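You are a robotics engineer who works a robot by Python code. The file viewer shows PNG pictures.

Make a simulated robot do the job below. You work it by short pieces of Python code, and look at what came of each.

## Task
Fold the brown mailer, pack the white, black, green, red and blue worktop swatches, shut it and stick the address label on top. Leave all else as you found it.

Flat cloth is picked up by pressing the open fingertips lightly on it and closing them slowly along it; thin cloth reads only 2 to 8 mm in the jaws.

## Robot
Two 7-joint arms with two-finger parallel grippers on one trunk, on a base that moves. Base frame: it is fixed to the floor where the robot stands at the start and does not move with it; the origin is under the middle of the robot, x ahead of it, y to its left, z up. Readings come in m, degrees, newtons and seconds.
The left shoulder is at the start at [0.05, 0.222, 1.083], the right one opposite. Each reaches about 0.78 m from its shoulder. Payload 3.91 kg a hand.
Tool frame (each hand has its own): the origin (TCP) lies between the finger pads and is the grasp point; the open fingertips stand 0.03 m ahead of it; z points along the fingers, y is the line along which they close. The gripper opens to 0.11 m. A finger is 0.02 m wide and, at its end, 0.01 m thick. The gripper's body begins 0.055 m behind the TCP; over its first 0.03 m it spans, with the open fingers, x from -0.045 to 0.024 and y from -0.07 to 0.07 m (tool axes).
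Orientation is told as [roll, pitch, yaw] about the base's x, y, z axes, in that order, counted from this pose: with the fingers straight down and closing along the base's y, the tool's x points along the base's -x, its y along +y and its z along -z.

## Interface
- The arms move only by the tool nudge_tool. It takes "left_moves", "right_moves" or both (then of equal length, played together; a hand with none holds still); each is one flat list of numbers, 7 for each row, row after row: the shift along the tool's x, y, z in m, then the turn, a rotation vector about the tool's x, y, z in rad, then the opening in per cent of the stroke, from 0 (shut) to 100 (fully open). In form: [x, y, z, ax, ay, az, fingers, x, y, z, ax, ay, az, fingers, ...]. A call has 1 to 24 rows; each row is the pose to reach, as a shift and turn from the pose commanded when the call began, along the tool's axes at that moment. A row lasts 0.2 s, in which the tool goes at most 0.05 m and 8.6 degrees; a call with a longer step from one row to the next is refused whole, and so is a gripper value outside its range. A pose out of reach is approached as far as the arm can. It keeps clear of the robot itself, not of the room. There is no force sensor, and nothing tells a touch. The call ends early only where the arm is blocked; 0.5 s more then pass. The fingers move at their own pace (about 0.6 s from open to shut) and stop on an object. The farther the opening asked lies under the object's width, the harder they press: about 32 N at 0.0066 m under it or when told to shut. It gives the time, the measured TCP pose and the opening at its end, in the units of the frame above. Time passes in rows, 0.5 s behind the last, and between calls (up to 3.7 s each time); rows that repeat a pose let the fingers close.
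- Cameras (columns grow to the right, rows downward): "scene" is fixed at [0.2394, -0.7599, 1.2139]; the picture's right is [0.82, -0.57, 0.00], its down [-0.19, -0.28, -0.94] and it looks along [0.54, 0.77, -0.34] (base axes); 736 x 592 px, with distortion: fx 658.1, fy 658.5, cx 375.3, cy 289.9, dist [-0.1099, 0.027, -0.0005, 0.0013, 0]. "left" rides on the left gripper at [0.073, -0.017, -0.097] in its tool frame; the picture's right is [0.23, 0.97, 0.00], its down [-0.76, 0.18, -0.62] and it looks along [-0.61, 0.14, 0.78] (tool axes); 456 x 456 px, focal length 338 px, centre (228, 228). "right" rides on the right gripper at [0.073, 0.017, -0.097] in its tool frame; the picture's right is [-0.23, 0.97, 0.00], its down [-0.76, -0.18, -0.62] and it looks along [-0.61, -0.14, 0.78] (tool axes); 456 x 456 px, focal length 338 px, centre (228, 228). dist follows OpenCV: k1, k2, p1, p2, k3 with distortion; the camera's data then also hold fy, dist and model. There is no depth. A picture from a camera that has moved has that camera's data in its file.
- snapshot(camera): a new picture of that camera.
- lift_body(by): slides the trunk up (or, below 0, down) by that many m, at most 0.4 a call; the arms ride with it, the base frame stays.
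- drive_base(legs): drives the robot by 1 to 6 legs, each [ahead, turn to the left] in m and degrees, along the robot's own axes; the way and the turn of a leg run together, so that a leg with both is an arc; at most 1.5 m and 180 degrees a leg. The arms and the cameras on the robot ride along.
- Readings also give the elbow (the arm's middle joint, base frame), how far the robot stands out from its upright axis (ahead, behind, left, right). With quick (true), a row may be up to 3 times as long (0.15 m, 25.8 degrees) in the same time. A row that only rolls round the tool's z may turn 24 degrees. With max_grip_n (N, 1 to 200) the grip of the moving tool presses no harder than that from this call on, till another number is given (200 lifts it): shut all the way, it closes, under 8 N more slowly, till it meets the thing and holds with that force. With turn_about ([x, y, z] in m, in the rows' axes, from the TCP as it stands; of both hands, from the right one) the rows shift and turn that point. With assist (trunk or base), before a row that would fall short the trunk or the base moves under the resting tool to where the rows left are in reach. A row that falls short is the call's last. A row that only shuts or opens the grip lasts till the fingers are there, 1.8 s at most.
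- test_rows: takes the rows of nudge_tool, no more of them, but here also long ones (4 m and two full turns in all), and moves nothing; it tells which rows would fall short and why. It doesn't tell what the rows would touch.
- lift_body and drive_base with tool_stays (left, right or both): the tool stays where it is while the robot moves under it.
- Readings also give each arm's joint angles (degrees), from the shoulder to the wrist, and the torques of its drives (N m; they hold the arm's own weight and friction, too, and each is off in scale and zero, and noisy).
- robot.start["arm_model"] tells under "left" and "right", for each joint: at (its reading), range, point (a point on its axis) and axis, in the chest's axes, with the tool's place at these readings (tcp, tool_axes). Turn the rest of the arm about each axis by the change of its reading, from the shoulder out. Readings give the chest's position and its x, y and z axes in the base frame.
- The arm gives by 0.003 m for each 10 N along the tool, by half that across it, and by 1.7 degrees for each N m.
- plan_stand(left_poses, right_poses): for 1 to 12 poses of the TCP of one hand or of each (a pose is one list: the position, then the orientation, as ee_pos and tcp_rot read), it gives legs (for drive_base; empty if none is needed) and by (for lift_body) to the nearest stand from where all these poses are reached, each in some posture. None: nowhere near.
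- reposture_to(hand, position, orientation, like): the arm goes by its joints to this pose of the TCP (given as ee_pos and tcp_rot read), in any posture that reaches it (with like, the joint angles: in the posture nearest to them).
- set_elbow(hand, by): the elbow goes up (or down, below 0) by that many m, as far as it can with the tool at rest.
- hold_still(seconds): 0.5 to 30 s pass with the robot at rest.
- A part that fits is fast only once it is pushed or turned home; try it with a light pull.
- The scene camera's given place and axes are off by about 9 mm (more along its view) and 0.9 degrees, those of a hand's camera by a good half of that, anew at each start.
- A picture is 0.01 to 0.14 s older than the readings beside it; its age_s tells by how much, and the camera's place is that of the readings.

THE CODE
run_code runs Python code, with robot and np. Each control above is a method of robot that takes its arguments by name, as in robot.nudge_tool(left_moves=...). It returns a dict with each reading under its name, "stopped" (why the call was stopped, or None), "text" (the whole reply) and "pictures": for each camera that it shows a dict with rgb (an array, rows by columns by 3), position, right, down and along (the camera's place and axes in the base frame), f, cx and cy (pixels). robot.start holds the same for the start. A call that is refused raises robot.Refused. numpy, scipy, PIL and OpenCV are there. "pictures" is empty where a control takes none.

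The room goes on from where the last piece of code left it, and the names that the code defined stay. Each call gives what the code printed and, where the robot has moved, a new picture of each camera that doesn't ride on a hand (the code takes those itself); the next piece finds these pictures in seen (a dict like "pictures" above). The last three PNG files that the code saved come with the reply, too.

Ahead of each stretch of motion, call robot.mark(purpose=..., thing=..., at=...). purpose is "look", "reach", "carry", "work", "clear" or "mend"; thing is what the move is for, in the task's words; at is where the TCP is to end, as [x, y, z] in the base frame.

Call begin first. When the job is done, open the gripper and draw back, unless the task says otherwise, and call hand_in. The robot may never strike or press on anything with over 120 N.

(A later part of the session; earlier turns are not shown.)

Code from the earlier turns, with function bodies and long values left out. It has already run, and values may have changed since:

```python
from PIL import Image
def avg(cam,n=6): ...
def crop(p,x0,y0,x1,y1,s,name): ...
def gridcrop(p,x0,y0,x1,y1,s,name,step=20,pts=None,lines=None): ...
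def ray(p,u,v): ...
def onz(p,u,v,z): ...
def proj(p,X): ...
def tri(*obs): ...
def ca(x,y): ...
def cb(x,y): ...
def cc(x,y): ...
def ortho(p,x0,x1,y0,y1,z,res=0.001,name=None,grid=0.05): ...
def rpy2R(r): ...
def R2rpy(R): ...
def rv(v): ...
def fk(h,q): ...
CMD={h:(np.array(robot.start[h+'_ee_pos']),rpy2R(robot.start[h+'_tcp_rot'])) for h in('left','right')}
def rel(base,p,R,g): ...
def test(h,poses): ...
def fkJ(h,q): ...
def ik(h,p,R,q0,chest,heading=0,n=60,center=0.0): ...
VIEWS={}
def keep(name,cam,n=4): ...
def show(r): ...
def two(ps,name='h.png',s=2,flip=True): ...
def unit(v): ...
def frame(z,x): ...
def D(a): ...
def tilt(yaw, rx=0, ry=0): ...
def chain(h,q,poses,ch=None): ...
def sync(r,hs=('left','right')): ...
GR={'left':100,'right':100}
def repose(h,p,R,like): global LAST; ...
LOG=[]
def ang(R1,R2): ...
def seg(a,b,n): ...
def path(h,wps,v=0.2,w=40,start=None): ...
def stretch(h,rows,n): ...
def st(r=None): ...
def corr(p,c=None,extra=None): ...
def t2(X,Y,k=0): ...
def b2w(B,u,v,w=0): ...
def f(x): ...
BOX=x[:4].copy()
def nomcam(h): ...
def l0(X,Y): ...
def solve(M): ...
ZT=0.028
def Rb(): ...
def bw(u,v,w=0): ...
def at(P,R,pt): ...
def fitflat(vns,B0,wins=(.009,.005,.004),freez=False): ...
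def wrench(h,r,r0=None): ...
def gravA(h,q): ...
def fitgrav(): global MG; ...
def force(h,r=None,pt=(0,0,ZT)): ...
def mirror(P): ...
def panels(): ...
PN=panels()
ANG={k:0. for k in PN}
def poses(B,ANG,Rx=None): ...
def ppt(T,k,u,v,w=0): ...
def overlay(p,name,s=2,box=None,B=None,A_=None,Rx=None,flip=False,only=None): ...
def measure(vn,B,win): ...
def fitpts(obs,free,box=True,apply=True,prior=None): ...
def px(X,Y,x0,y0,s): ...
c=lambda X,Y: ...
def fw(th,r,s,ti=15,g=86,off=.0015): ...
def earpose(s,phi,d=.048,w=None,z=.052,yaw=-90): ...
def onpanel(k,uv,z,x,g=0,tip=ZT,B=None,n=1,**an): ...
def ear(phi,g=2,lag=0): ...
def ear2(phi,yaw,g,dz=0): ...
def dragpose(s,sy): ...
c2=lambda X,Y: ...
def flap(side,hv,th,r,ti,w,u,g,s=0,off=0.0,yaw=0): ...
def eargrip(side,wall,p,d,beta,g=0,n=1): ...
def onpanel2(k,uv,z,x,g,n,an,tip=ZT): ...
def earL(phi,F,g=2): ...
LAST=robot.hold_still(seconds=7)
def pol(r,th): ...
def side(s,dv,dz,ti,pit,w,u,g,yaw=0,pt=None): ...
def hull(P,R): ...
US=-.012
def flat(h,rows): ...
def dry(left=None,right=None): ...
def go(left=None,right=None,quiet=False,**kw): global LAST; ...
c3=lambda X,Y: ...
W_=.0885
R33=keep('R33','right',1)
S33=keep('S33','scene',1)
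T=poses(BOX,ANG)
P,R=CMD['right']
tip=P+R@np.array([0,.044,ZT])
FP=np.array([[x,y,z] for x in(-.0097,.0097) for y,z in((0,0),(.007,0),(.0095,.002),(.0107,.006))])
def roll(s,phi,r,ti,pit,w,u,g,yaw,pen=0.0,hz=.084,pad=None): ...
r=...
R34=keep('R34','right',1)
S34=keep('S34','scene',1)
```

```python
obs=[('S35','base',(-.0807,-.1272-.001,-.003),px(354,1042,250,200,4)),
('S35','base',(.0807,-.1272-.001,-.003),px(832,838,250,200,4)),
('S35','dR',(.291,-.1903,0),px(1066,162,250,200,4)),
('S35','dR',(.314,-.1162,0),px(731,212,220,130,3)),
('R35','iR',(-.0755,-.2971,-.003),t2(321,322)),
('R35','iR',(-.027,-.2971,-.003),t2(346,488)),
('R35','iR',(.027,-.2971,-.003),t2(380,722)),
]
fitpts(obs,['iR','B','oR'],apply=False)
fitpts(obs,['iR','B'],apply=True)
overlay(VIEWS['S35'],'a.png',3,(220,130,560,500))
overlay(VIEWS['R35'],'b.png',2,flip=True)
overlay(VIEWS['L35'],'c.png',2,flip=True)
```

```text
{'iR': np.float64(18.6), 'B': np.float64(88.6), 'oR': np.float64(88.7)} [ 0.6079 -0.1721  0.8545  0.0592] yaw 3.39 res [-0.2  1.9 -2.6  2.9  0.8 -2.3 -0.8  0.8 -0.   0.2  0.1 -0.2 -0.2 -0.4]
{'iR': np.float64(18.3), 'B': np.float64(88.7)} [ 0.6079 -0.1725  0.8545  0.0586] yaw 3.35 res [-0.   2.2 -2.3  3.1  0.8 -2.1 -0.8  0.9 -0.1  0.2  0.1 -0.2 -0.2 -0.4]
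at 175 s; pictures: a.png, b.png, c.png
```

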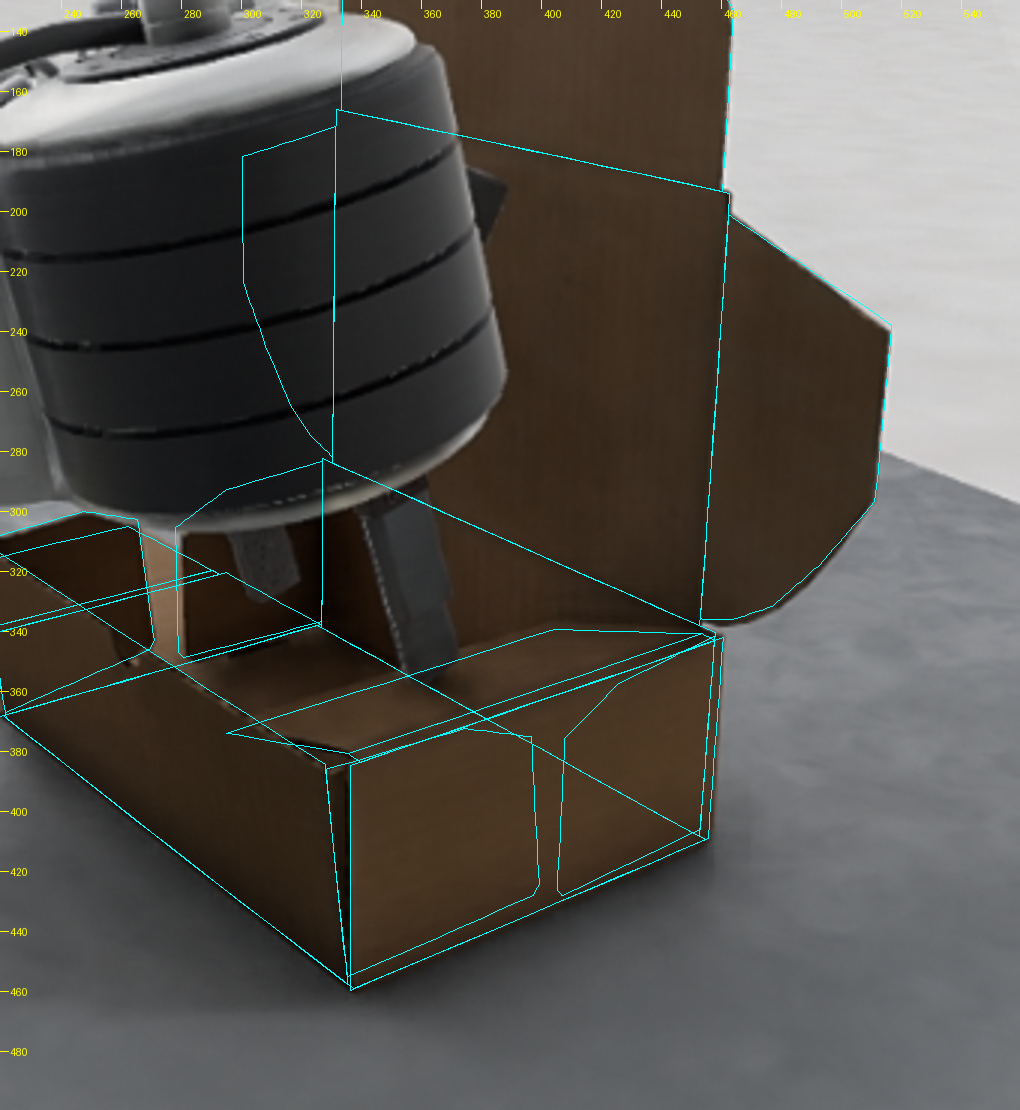

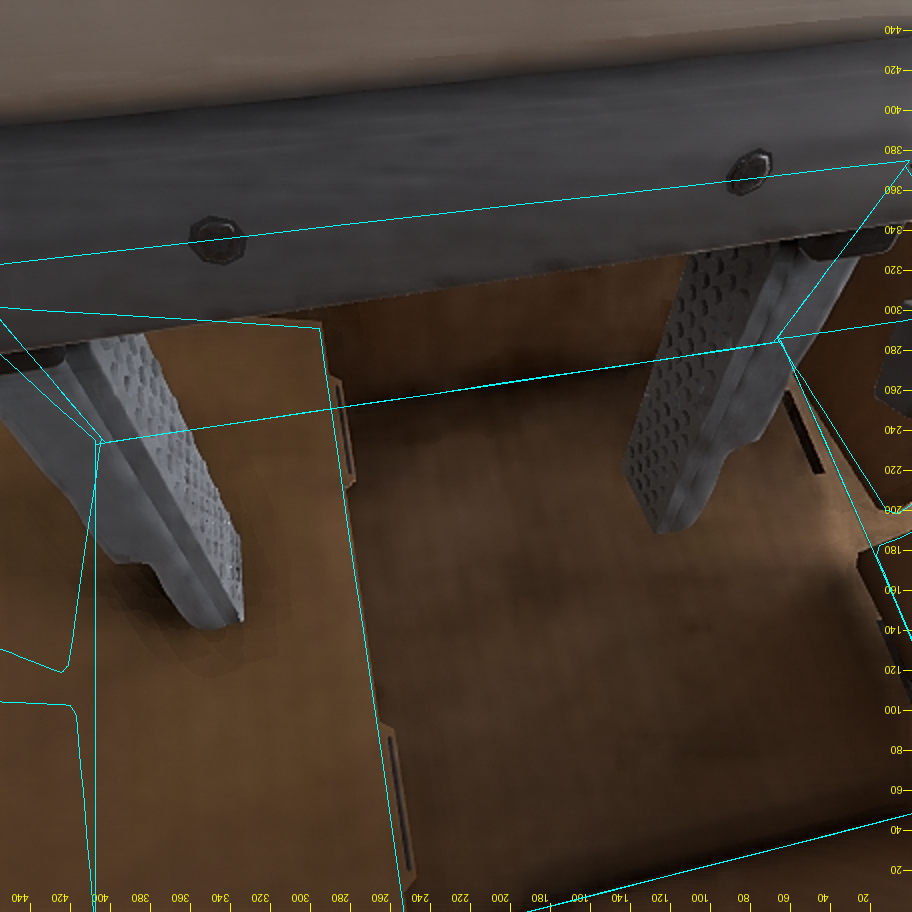

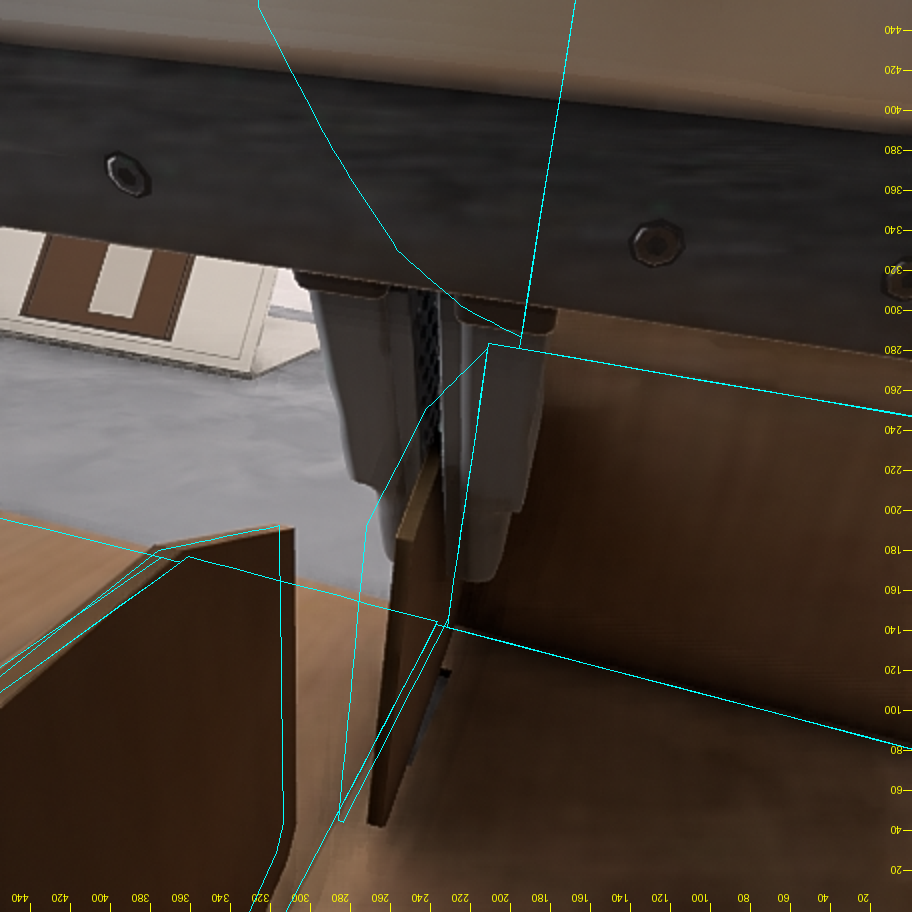

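```python
BOX[1]=-.1733
print(FP)
def fpts(P,R,w,sgn):  # finger points in box frame (z above table)
    V=np.column_stack([FP[:,0],sgn*(w/2+FP[:,1]),ZT-FP[:,2]])@R.T+P
    return (V-bw(0,0,-.003))@Rb()
P,R=np.array(LAST['right_ee_pos']),rpy2R(LAST['right_tcp_rot'])
for sg in(1,-1):
    X=fpts(P,R,.0881,sg); print(sg,X[np.argsort(X[:,2])[:4]].round(4).tolist())
print(force('right'),force('left'))
print(hull(P,R).round(3))
```

```text
[[-0.0097  0.      0.    ]
 [-0.0097  0.007   0.    ]
 [-0.0097  0.0095  0.002 ]
 [-0.0097  0.0107  0.006 ]
 [ 0.0097  0.      0.    ]
 [ 0.0097  0.007   0.    ]
 [ 0.0097  0.0095  0.002 ]
 [ 0.0097  0.0107  0.006 ]]
1 [[-0.0159, -0.0689, 0.0726], [-0.0157, -0.0759, 0.0726], [-0.0162, -0.0784, 0.0746], [0.0027, -0.0684, 0.078]]
-1 [[-0.0185, 0.0262, 0.072], [-0.0183, 0.0192, 0.072], [-0.0191, 0.0287, 0.0739], [0.0002, 0.0267, 0.0774]]
[-0.8  1.7 -1.9] [  1.7  -2.9 -12.9]
[[-0.076  0.044  0.142]
 [-0.089  0.044  0.185]
 [-0.072 -0.096  0.143]
 [-0.085 -0.096  0.186]
 [-0.01   0.046  0.161]
 [-0.023  0.046  0.204]
 [-0.006 -0.094  0.162]
 [-0.019 -0.094  0.205]
 [ 0.051 -0.022  0.231]
 [ 0.037 -0.023  0.201]
 [ 0.031 -0.022  0.246]
 [-0.11  -0.026  0.283]
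 [-0.033 -0.024  0.305]]
at 175 s; pictures: none, as the robot has not moved
```

```python
def tipw(s,fin,vv,z,ti,w,u=-.016,pit=16,yaw=None):
    """lowest pad-edge corner of the outer (fin=1) or inner (fin=-1) finger at |v|=vv, z above the table"""
    yaw=(180 if s<0 else 0) if yaw is None else yaw
    R=Rb()@rv([D(-s*ti),0,0])@rv([0,-D(pit),0])@tilt(yaw); sy=s if yaw==0 else -s
    return (at(bw(u,s*vv,z-.003),R,[.0097 if yaw==0 else -.0097,fin*sy*w/2,ZT]),R,w/.1102*100,1)
def circ(phi,r): g=D(180-phi); return .1205-r*np.sin(g)-.0015*np.cos(g), .084-r*np.cos(g)+.0015*np.sin(g)
wA=[tipw(-1,1,.0695,z,ti,w) for w,z,ti in [(.080,.072,0),(.072,.072,0),(.063,.072,-.5),(.054,.072,-1),(.045,.072,-2),(.036,.072,-3),(.027,.073,-4.5),(.018,.075,-6),(.010,.077,-8),(.002,.0785,-9.5)]]
wB=[tipw(-1,-1,.0675,z,ti,w) for w,z,ti in [(.002,.0795,-10.5),(.010,.0795,-12),(.019,.0795,-13),(.028,.0795,-14),(.037,.0795,-15),(.046,.0795,-16),(.055,.0795,-16.5),(.064,.0795,-16),(.073,.0795,-14.5),(.077,.078,-11)]]
wC=[tipw(-1,-1,*circ(phi,.053),ti,w) for phi,ti,w in [(101,-7,.077),(107,-3,.073),(114,0,.068)]]
rows=path('right',wA+wB+wC); print(len(rows))
for P,R,g in rows:
    w=g*.001102; a=fpts(P,R,w,1); b=fpts(P,R,w,-1); h=hull(P,R)
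    c=(P-bw(0,0,-.003))@Rb()-.17*(Rb().T@R[:,2])
    print(round(w,3),'outer',a[0,1:].round(4),'inner',b[0,1:].round(4),'edge',round(c[1]+.07,3),'cam u',h[8,0].round(3))
dry(right=rows)
```

```text
23
0.08 outer [-0.0695  0.072 ] inner [0.0105 0.072 ] edge 0.041 cam u 0.053
0.072 outer [-0.0695  0.072 ] inner [0.0025 0.072 ] edge 0.036 cam u 0.053
0.063 outer [-0.0695  0.072 ] inner [-0.0065  0.0715] edge 0.034 cam u 0.053
0.054 outer [-0.0695  0.072 ] inner [-0.0155  0.0711] edge 0.031 cam u 0.053
0.045 outer [-0.0695  0.072 ] inner [-0.0245  0.0704] edge 0.03 cam u 0.053
0.036 outer [-0.0695  0.072 ] inner [-0.0335  0.0701] edge 0.029 cam u 0.053
0.027 outer [-0.0695  0.073 ] inner [-0.0426  0.0709] edge 0.029 cam u 0.053
0.018 outer [-0.0695  0.075 ] inner [-0.0516  0.0731] edge 0.03 cam u 0.053
0.01 outer [-0.0695  0.077 ] inner [-0.0596  0.0756] edge 0.032 cam u 0.053
0.002 outer [-0.0695  0.0785] inner [-0.0675  0.0782] edge 0.033 cam u 0.053
0.002 outer [-0.0695  0.0799] inner [-0.0675  0.0795] edge 0.037 cam u 0.053
0.01 outer [-0.0773  0.0816] inner [-0.0675  0.0795] edge 0.038 cam u 0.053
0.019 outer [-0.086   0.0838] inner [-0.0675  0.0795] edge 0.037 cam u 0.053
0.028 outer [-0.0947  0.0863] inner [-0.0675  0.0795] edge 0.036 cam u 0.053
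0.037 outer [-0.1032  0.0891] inner [-0.0675  0.0795] edge 0.035 cam u 0.053
0.046 outer [-0.1117  0.0922] inner [-0.0675  0.0795] edge 0.034 cam u 0.053
0.055 outer [-0.1202  0.0951] inner [-0.0675  0.0795] edge 0.031 cam u 0.053
0.064 outer [-0.129   0.0971] inner [-0.0675  0.0795] edge 0.025 cam u 0.053
0.073 outer [-0.1382  0.0978] inner [-0.0675  0.0795] edge 0.015 cam u 0.053
0.077 outer [-0.1431  0.0927] inner [-0.0675  0.078 ] edge 0.002 cam u 0.053
0.077 outer [-0.1446  0.0847] inner [-0.0682  0.0754] edge -0.013 cam u 0.053
0.073 outer [-0.1423  0.0738] inner [-0.0694  0.0699] edge -0.026 cam u 0.053
0.068 outer [-0.1395  0.0638] inner [-0.0715  0.0638] edge -0.035 cam u 0.053
dry 23 rows: every row is in reach
at 175 s; pictures: scene
```

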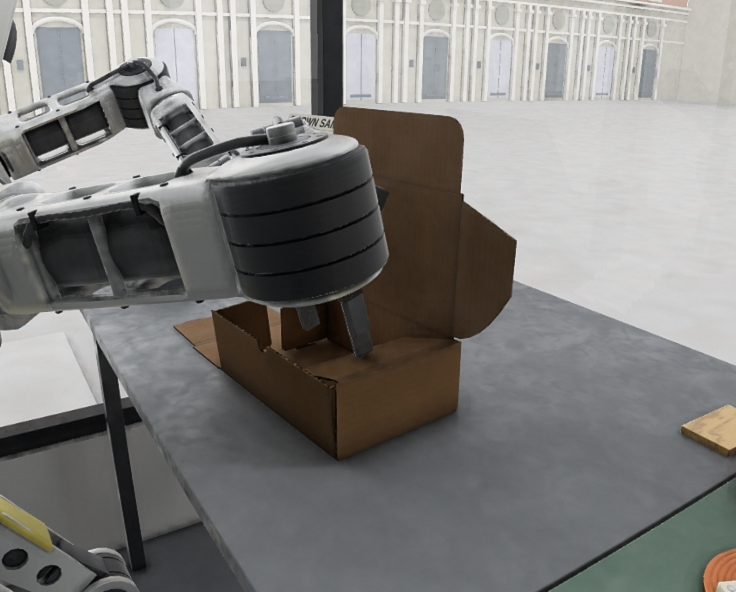

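```python
robot.mark(purpose='work',thing='brown mailer: right inner wall',at=rows[-1][0].round(3).tolist())
go(right=rows,max_grip_n=200)
keep('S36','scene',2); keep('R36','right',2); keep('L36','left',1)
ANG['iR']=24
overlay(VIEWS['S36'],'a.png',3,(220,230,500,480))
two([VIEWS['L36'],VIEWS['R36']])
print(force('right'),force('left'))
```

```text
left [0.634, -0.053, 0.922] [-0.1, -32.3, 7.0] w 0.0021 err mm [ 0.8 -1.6  4.4] deg [ 0.  -0.8  0.1] q [111, 0, -109, 101, 76, -77, 110] tq [8.48, -0.12, 2.59, -1.71, 0.37, 0.7, 0.15]
right [0.5986, -0.2798, 0.9463] [-0.2, 16.5, -176.7] w 0.0679 err mm [-1.1 -0.4  1.4] deg [ 0.2 -0.5  0. ] q [109, 72, -102, 125, -94, 81, 50] tq [6.41, -2.99, 4.82, -0.65, 0.13, 0.3, -0.12]
t 179.7 chest [0.1983, -0.0003, 1.0813]
[-1.1 -0.5 -1.4] [  1.3  -2.4 -11.7]
at 180 s; pictures: scene, a.png, h.png
```

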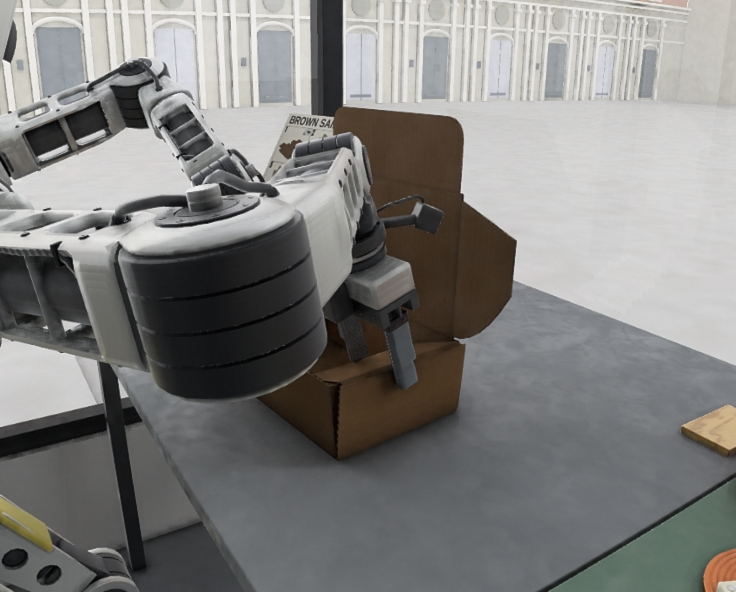

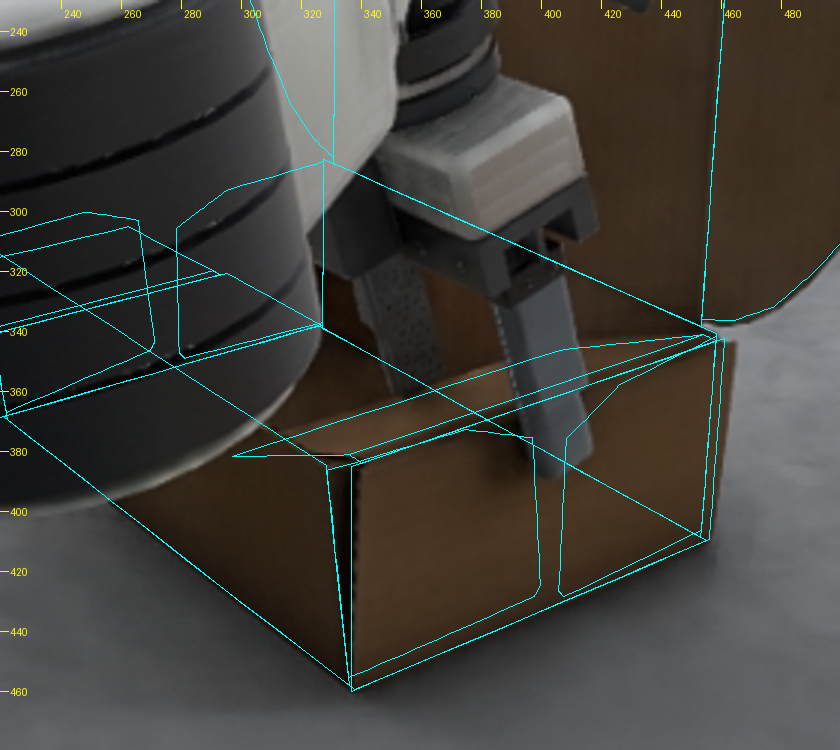

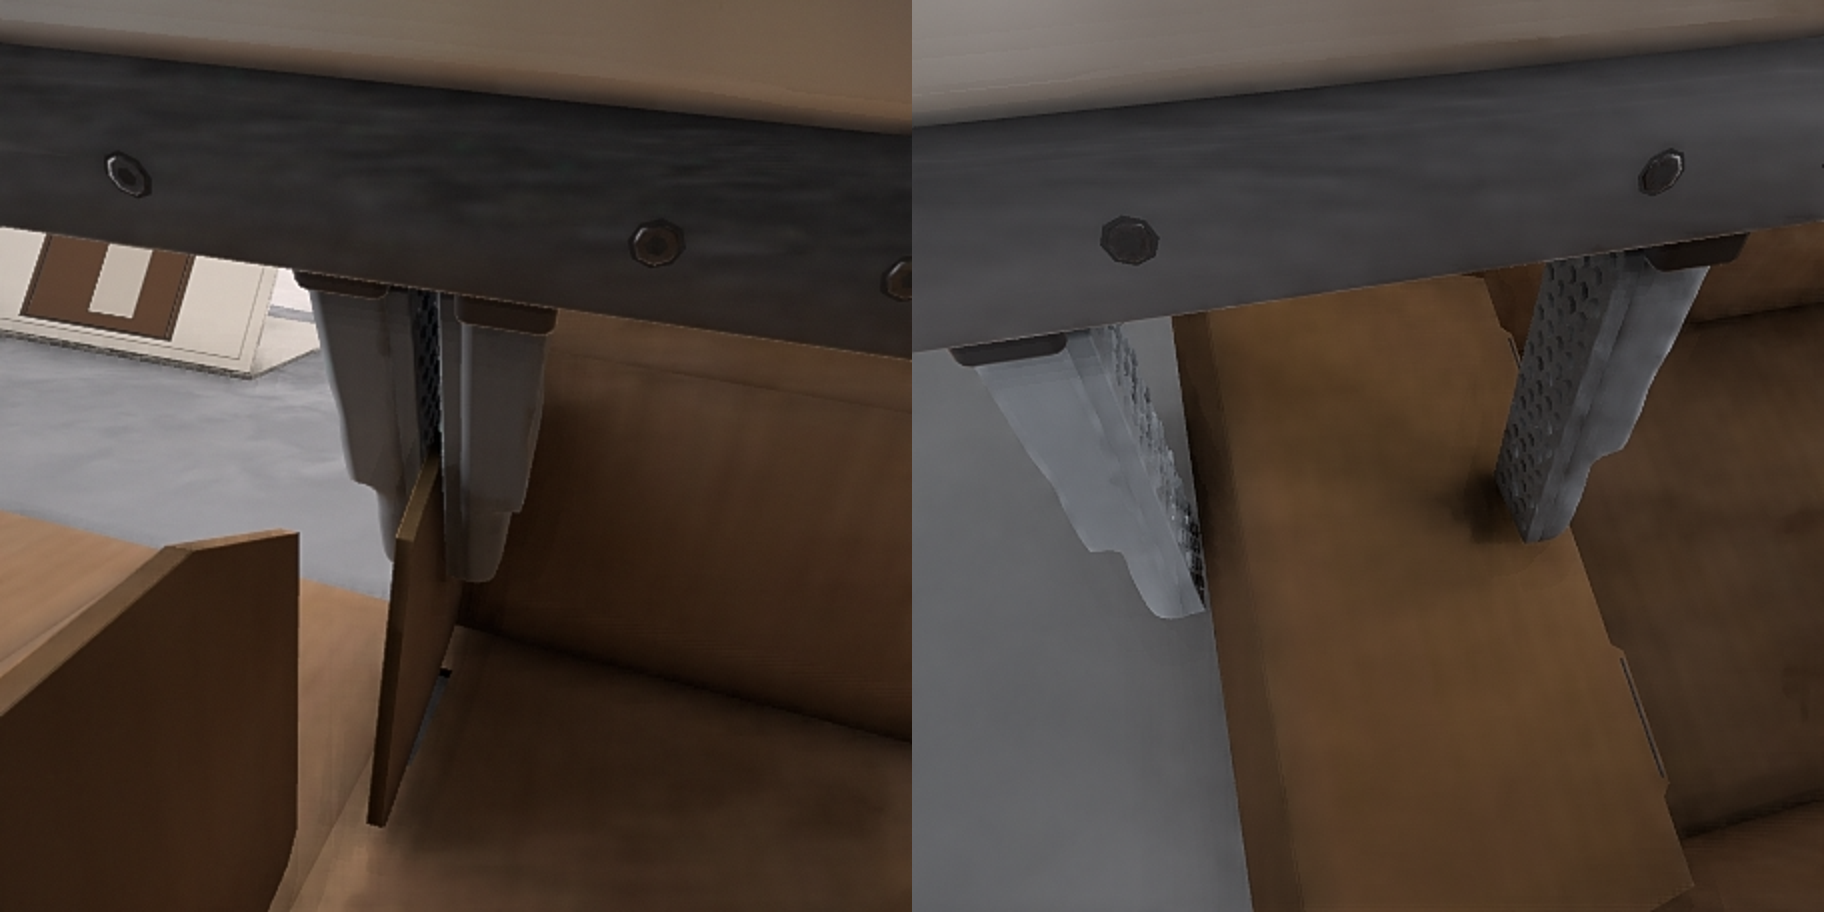

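```python
wD=[]
for phi,gap in [(120,.007),(127,.004),(134,.002),(141,.001),(148,0.0005),(155,0.0005),(162,0.0005),(168,0.0005),(174,0.0005),(179.5,0.0003)]:
    vv,z=circ(phi,.056); wD.append(tipw(-1,-1,vv,z,0,.1287+gap-vv))
rows=path('right',wD)
print([round(r[2]*.001102,4) for r in rows], hull(*rows[-1][:2])[:4].round(3))
if 'short' not in dry(right=rows):
    robot.mark(purpose='work',thing='brown mailer: right inner wall',at=rows[-1][0].round(3).tolist())
    r=go(right=rows); print(r['text'])
    keep('S37','scene',2); keep('R37','right',2); keep('L37','left',1)
    ANG['iR']=90
    overlay(VIEWS['S37'],'a.png',3,(220,230,500,480))
    two([VIEWS['L37'],VIEWS['R37']])
    print(force('right'),force('left'))
```

```text
[np.float64(0.0644), np.float64(0.0578), np.float64(0.0515), np.float64(0.0456), np.float64(0.0396), np.float64(0.0337), np.float64(0.0274), np.float64(0.0218), np.float64(0.016), np.float64(0.0105)] [[-0.073 -0.054  0.098]
 [-0.085 -0.054  0.141]
 [-0.073 -0.194  0.098]
 [-0.085 -0.194  0.141]]
dry 10 rows: every row is in reach
left [0.6345, -0.0503, 0.9216] [0.0, -32.4, 7.3] w 0.0022 err mm [1.3 1.1 4. ] deg [ 0.1 -0.9  0.4] q [111, 0, -110, 100, 76, -77, 110] tq [8.42, -1.25, 3.56, -1.26, 0.44, 1.27, 0.12]
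right [0.6009, -0.2938, 0.9159] [-1.5, 16.5, -177.1] w 0.0203 err mm [0.1 3.9 6.8] deg [ 1.5 -0.4 -0. ] q [105, 75, -103, 124, -97, 76, 47] tq [2.13, -0.59, 0.65, -1.11, -0.59, 1.4, -0.57]
t 181.9 chest [0.1982, 0.0021, 1.0814]
time_s: 181.9
left_ee_pos: [0.6345, -0.0503, 0.9216]
left_tcp_rot: [0.0, -32.4, 7.3]
left_grip_width: 0.0022
left_joint angles: [110.9, 0.4, -109.5, 100.5, 75.8, -77.0, 110.0]
left_joint torques: [8.42, -1.25, 3.56, -1.26, 0.44, 1.27, 0.12]
left_elbow: [0.5287, 0.2056, 1.1834]
right_ee_pos: [0.6009, -0.2938, 0.9159]
right_tcp_rot: [-1.5, 16.5, -177.1]
right_grip_width: 0.0203
right_joint angles: [105.0, 75.3, -103.4, 124.1, -97.0, 76.4, 46.8]
right_joint torques: [2.13, -0.59, 0.65, -1.11, -0.59, 1.4, -0.57]
right_elbow: [0.3433, -0.5037, 1.1009]
right joints allow a turn about the tool's z of: [120.0, -220.0]
trunk travel left (down, up): [-0.325, 0.157]
robot x, y, heading: [0.2012, -0.0004, 0.3]
stands out: [0.466, 0.293, 0.293, 0.569]
chest position: [0.1982, 0.0021, 1.0814]
chest axes: [[1.0, 0.0019, 0.0018], [-0.0019, 1.0, -0.0015], [-0.0018, 0.0015, 1.0]]
[  1.2  -5.6 -13.9] [ -0.1  -4.9 -11.4]
at 182 s; pictures: scene, a.png, h.png
```

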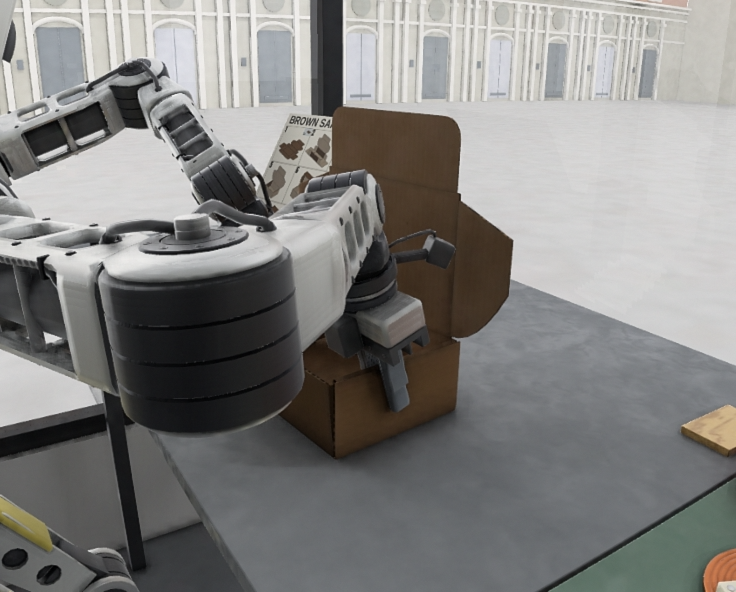

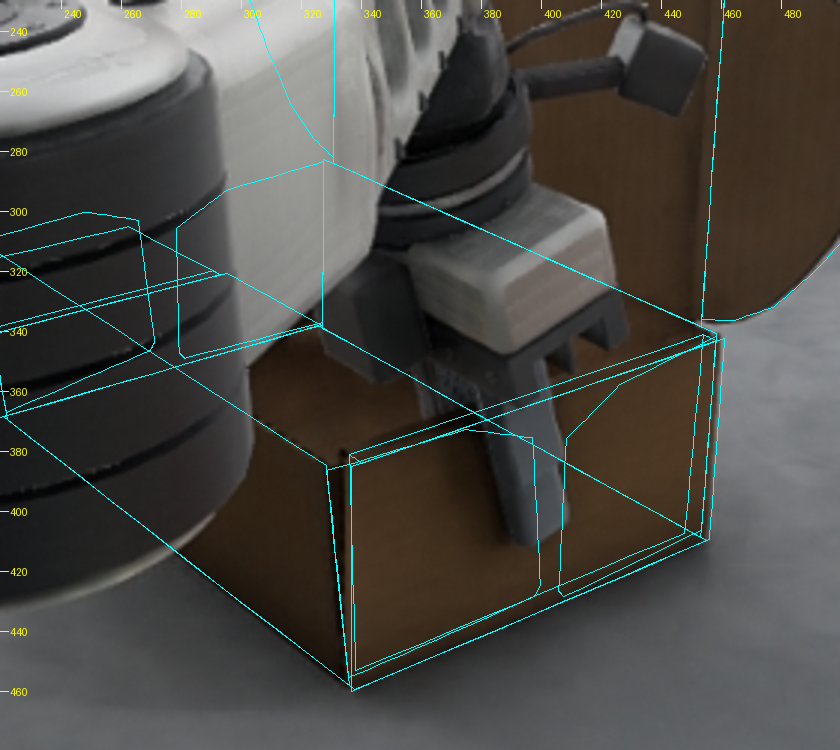

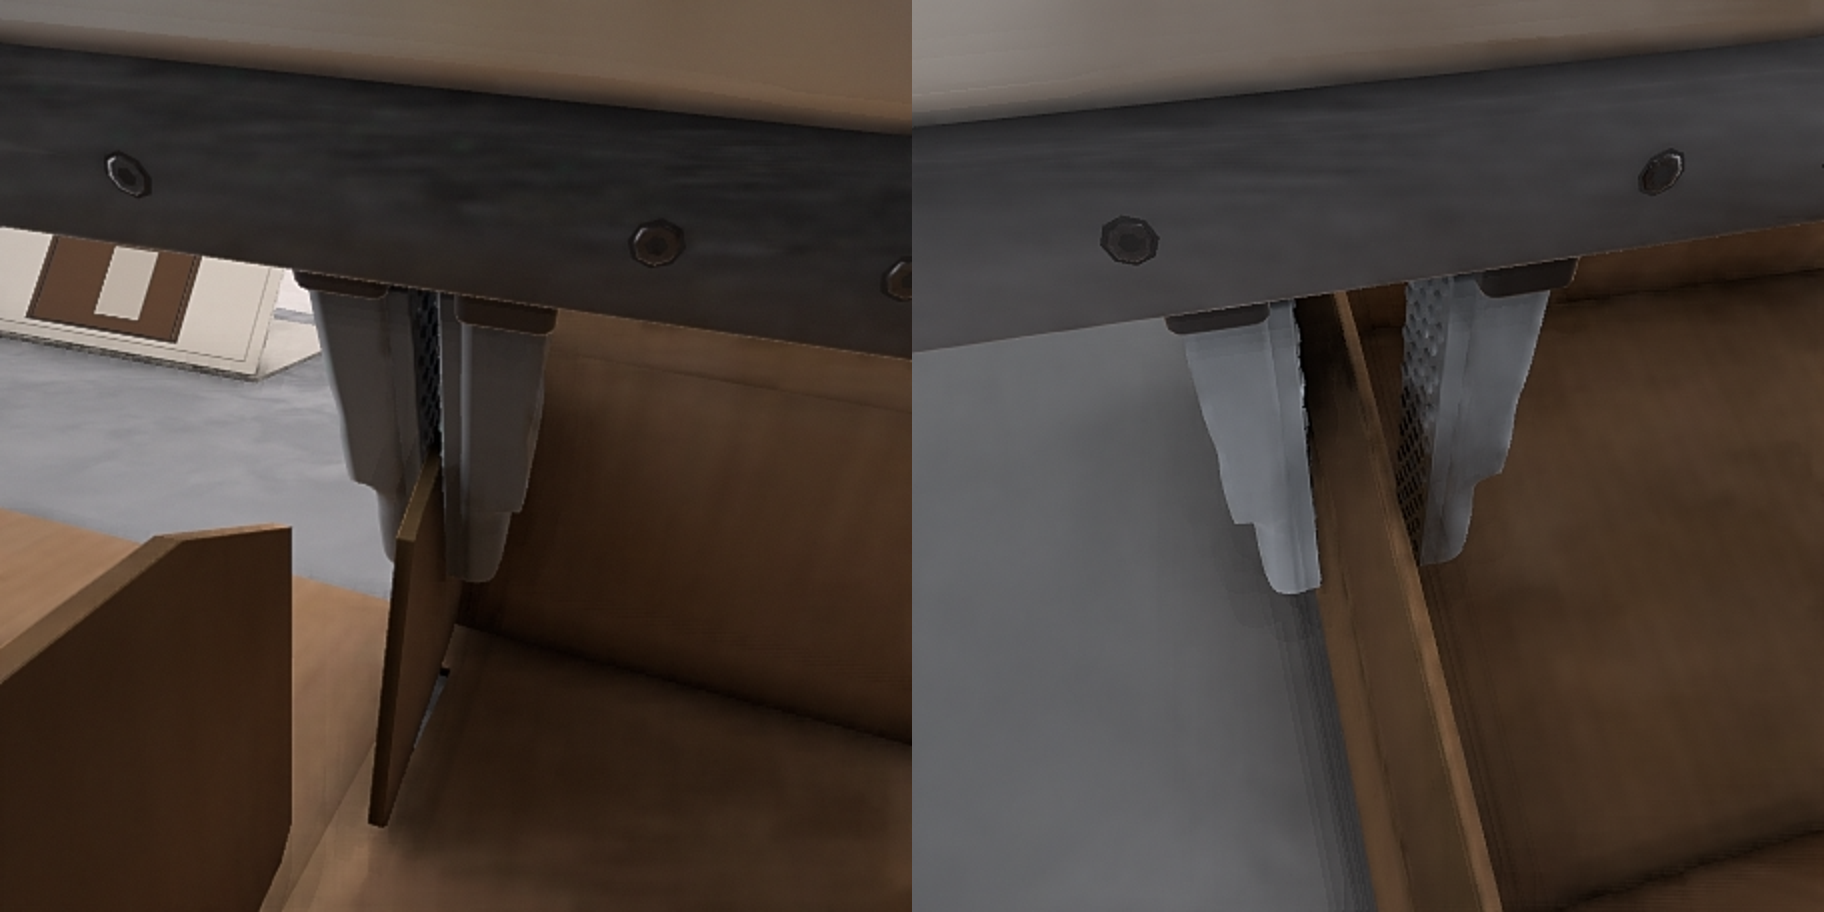

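```python
keep('R37','right',6); keep('S37','scene',4)
def enh(p,x0,y0,x1,y1,s,name,gain=2.2,flip=False,gam=.8):
    a=p['rgb'][y0:y1,x0:x1].astype(float); a=np.clip(255*(a*gain/255)**gam,0,255).astype(np.uint8)
    im=Image.fromarray(a).resize((int((x1-x0)*s),int((y1-y0)*s)),Image.BICUBIC)
    if flip: im=im.rotate(180)
    im.save(name)
enh(VIEWS['R37'],110,0,330,330,3.5,'a.png',flip=True,gain=1.8)
enh(VIEWS['S37'],290,320,480,470,6,'b.png')
```

```text
at 182 s; pictures: a.png, b.png
```

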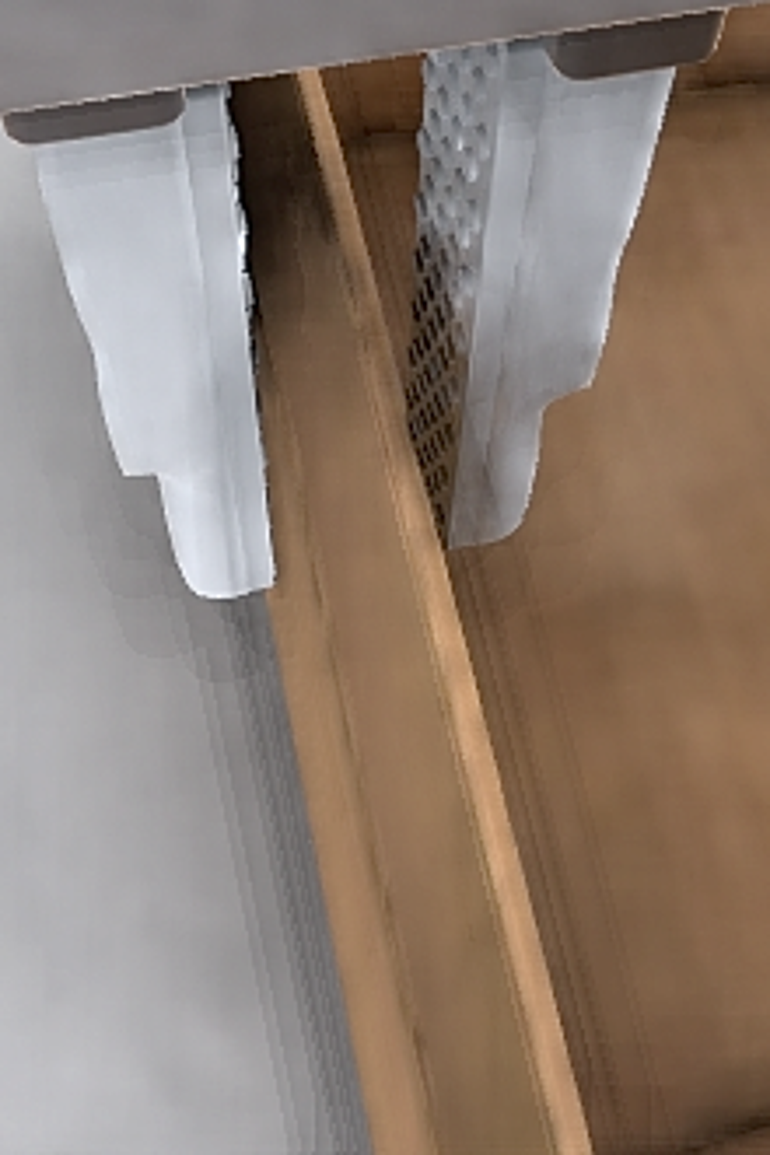

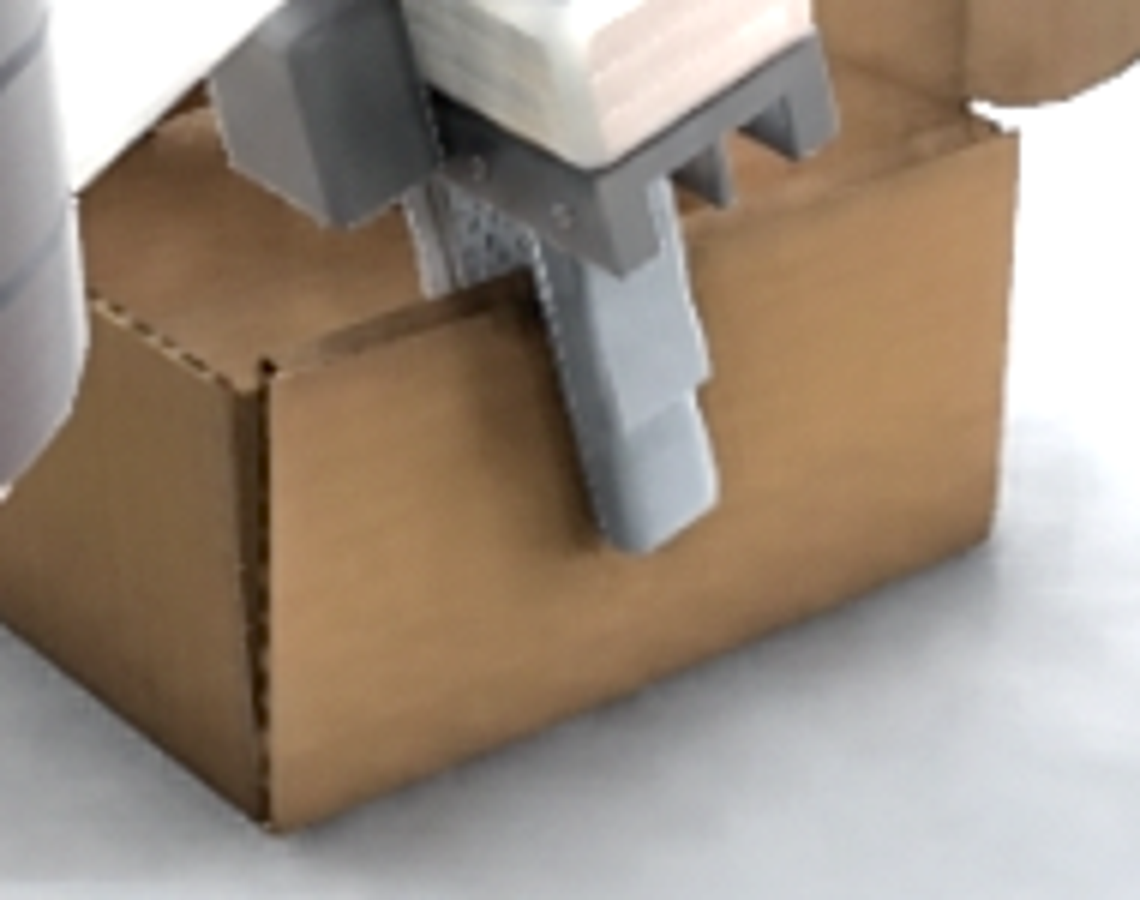

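```python
P0,R0=CMD['right']; ax=Rb()[:,0]; C=bw(0,-.1272,-.0015)
def rock(P0,R0,a,dz,g,s=-1,C=None):
    C=bw(0,s*.1272,-.0015) if C is None else C
    Q=rv(Rb()[:,0]*D(-s*a)); return (C+Q@(P0+np.array([0,0,dz])-C),Q@R0,g,1)
g=GR['right']
rows=path('right',[rock(P0,R0,2,.004,g),rock(P0,R0,4,.0062,g),rock(P0,R0,6,.0068,g)])
robot.mark(purpose='work',thing='brown mailer: right inner wall',at=rows[-1][0].round(3).tolist())
r=go(right=rows)
print(force('right'),force('left'))
keep('R38','right',2); keep('S38','scene',2)
enh(VIEWS['R38'],110,0,330,330,3,'a.png',flip=True,gain=1.8)
enh(VIEWS['S38'],290,320,480,470,5,'b.png')
```

```text
left [0.6341, -0.0517, 0.9214] [0.0, -32.1, 6.9] w 0.0019 err mm [ 0.9 -0.3  3.8] deg [ 0.1 -0.6  0. ] q [111, 0, -109, 101, 76, -77, 110] tq [8.34, 0.39, 2.92, -1.68, 0.45, 0.68, 0.19]
right [0.6017, -0.3017, 0.9169] [-5.7, 16.2, -178.1] w 0.0135 err mm [0.6 2.6 1. ] deg [-0.5 -0.3  0.1] q [104, 78, -103, 122, -93, 74, 42] tq [6.5, -0.97, 4.77, -0.94, -0.16, 0.41, -0.13]
t 183.3 chest [0.1986, 0.0001, 1.0817]
[-0.6 -2.4 -1.2] [  0.7  -2.3 -11.2]
at 183 s; pictures: scene, a.png, b.png
```

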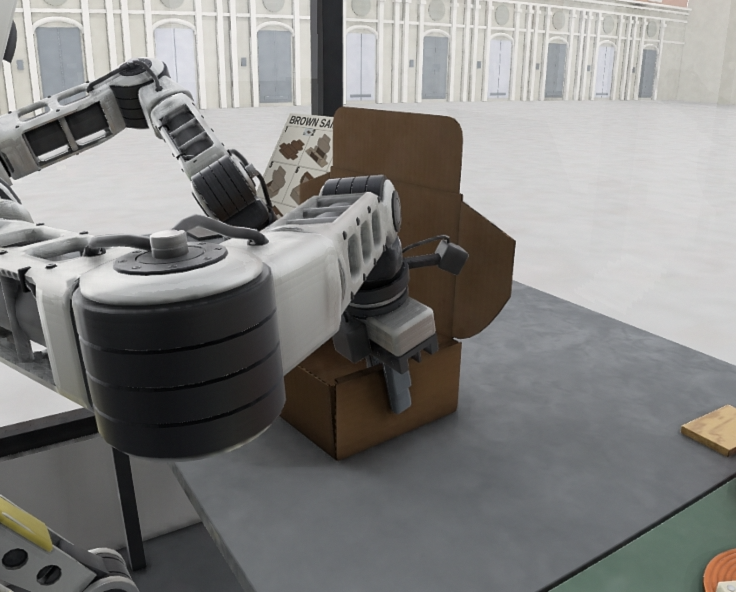

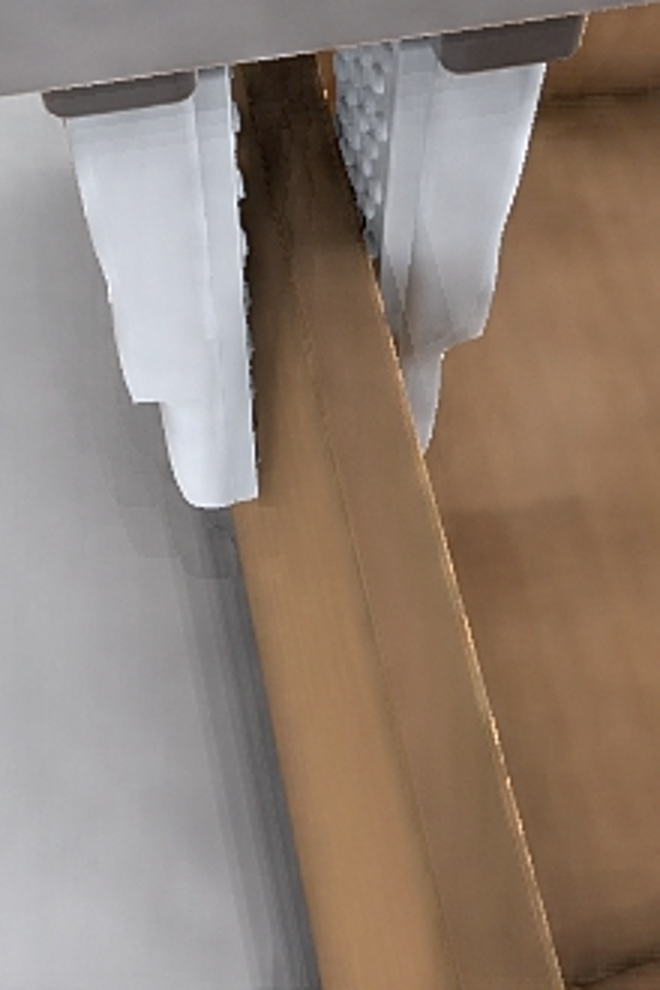

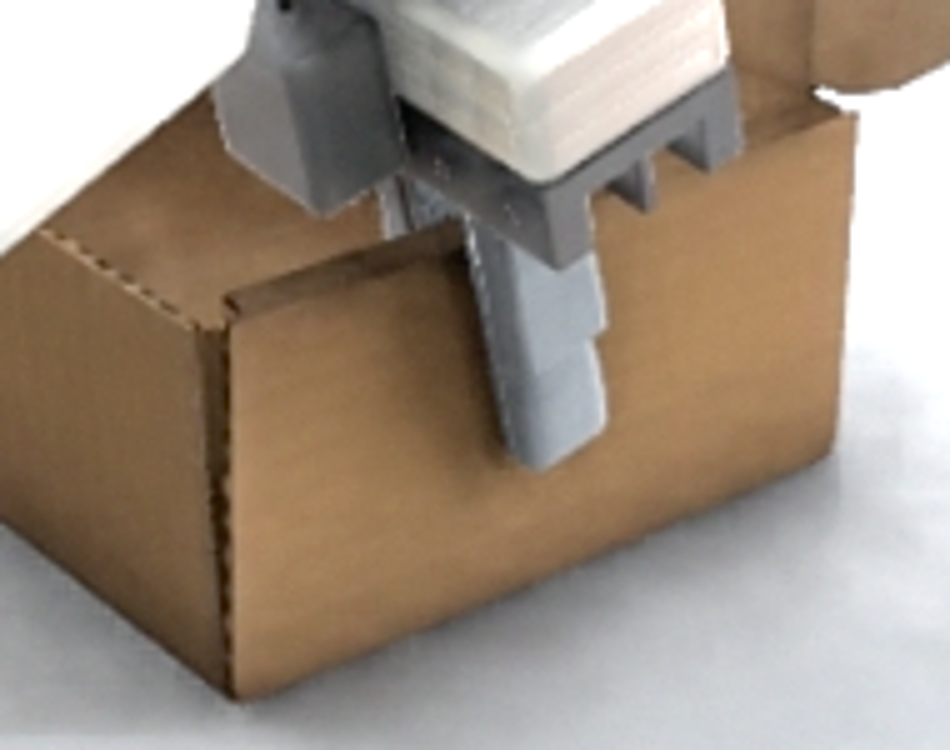

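```python
print(LAST['text'])
base_keys=set(LOG[-3][1].keys())
print([k for k in LAST if k not in base_keys])
allk=set()
for c,l in LOG: allk|=set(l.keys())
print(allk)
```

```text
time_s: 183.3
left_ee_pos: [0.6341, -0.0517, 0.9214]
left_tcp_rot: [0.0, -32.1, 6.9]
left_grip_width: 0.0019
left_joint angles: [110.9, 0.4, -109.3, 100.6, 75.9, -76.9, 109.9]
left_joint torques: [8.34, 0.39, 2.92, -1.68, 0.45, 0.68, 0.19]
left_elbow: [0.5287, 0.2056, 1.1834]
right_ee_pos: [0.6017, -0.3017, 0.9169]
right_tcp_rot: [-5.7, 16.2, -178.1]
right_grip_width: 0.0135
right_joint angles: [104.5, 78.1, -102.6, 122.5, -93.4, 74.0, 42.3]
right_joint torques: [6.5, -0.97, 4.77, -0.94, -0.16, 0.41, -0.13]
right_elbow: [0.3315, -0.5115, 1.0989]
right joints allow a turn about the tool's z of: [130.0, -210.0]
trunk travel left (down, up): [-0.325, 0.157]
robot x, y, heading: [0.2012, -0.0005, 0.3]
stands out: [0.467, 0.293, 0.293, 0.573]
chest position: [0.1986, 0.0001, 1.0817]
chest axes: [[1.0, 0.0016, 0.001], [-0.0016, 1.0, -0.0006], [-0.001, 0.0006, 1.0]]
['pictures']
{'right_tcp_rot', 'stands out', 'time_s', 'chest axes', 'robot x, y, heading', 'right_joint angles', 'right_grip_width', "left joints allow a turn about the tool's z of", 'right_ee_pos', 'left_joint angles', 'stopped', 'right_joint torques', 'left_ee_pos', 'text', 'left_grip_width', 'chest position', "right joints allow a turn about the tool's z of", 'left_tcp_rot', 'trunk travel left (down, up)', 'left_elbow', 'right_elbow', 'left_joint torques'}
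at 183 s; pictures: none, as the robot has not moved
```

```python
P1=P0+Rb()[:,1]*.0015
rows=path('right',[rock(P1,R0,3,.006,g),rock(P1,R0,0,.005,5),rock(P1,R0,-1,.002,5),rock(P1,R0,-1,-.001,5),rock(P1,R0,-1,-.003,5)])
robot.mark(purpose='work',thing='brown mailer: right inner wall',at=rows[-1][0].round(3).tolist())
r=go(right=rows)
print([ (k,r[k]) for k in r if k not in allk and k!='pictures'])
print(force('right'),force('left'))
keep('R39','right',2); keep('S39','scene',2)
enh(VIEWS['R39'],110,0,330,330,3,'a.png',flip=True,gain=1.8)
enh(VIEWS['S39'],290,320,480,470,5,'b.png')
```

```text
left [0.6354, -0.0521, 0.9213] [0.0, -32.2, 7.4] w 0.0024 err mm [ 2.2 -0.7  3.7] deg [ 0.1 -0.7  0.5] q [111, 0, -110, 100, 76, -77, 110] tq [8.67, -1.43, 4.01, -0.91, 0.5, 1.2, 0.11]
right [0.6001, -0.2996, 0.9134] [0.5, 16.5, -176.7] w 0.0092 err mm [-0.5 -4.3  7.4] deg [ 0.5 -0.5 -0.2] q [106, 75, -106, 124, -99, 77, 47] tq [1.07, -6.82, 0.72, 2.62, 1.47, -1.73, -0.22]
t 184.6 chest [0.1972, -0.0001, 1.084]
[]
[  4.8  11.6 -19.5] [-1.4 -4.7 -9.9]
at 185 s; pictures: scene, a.png, b.png
```

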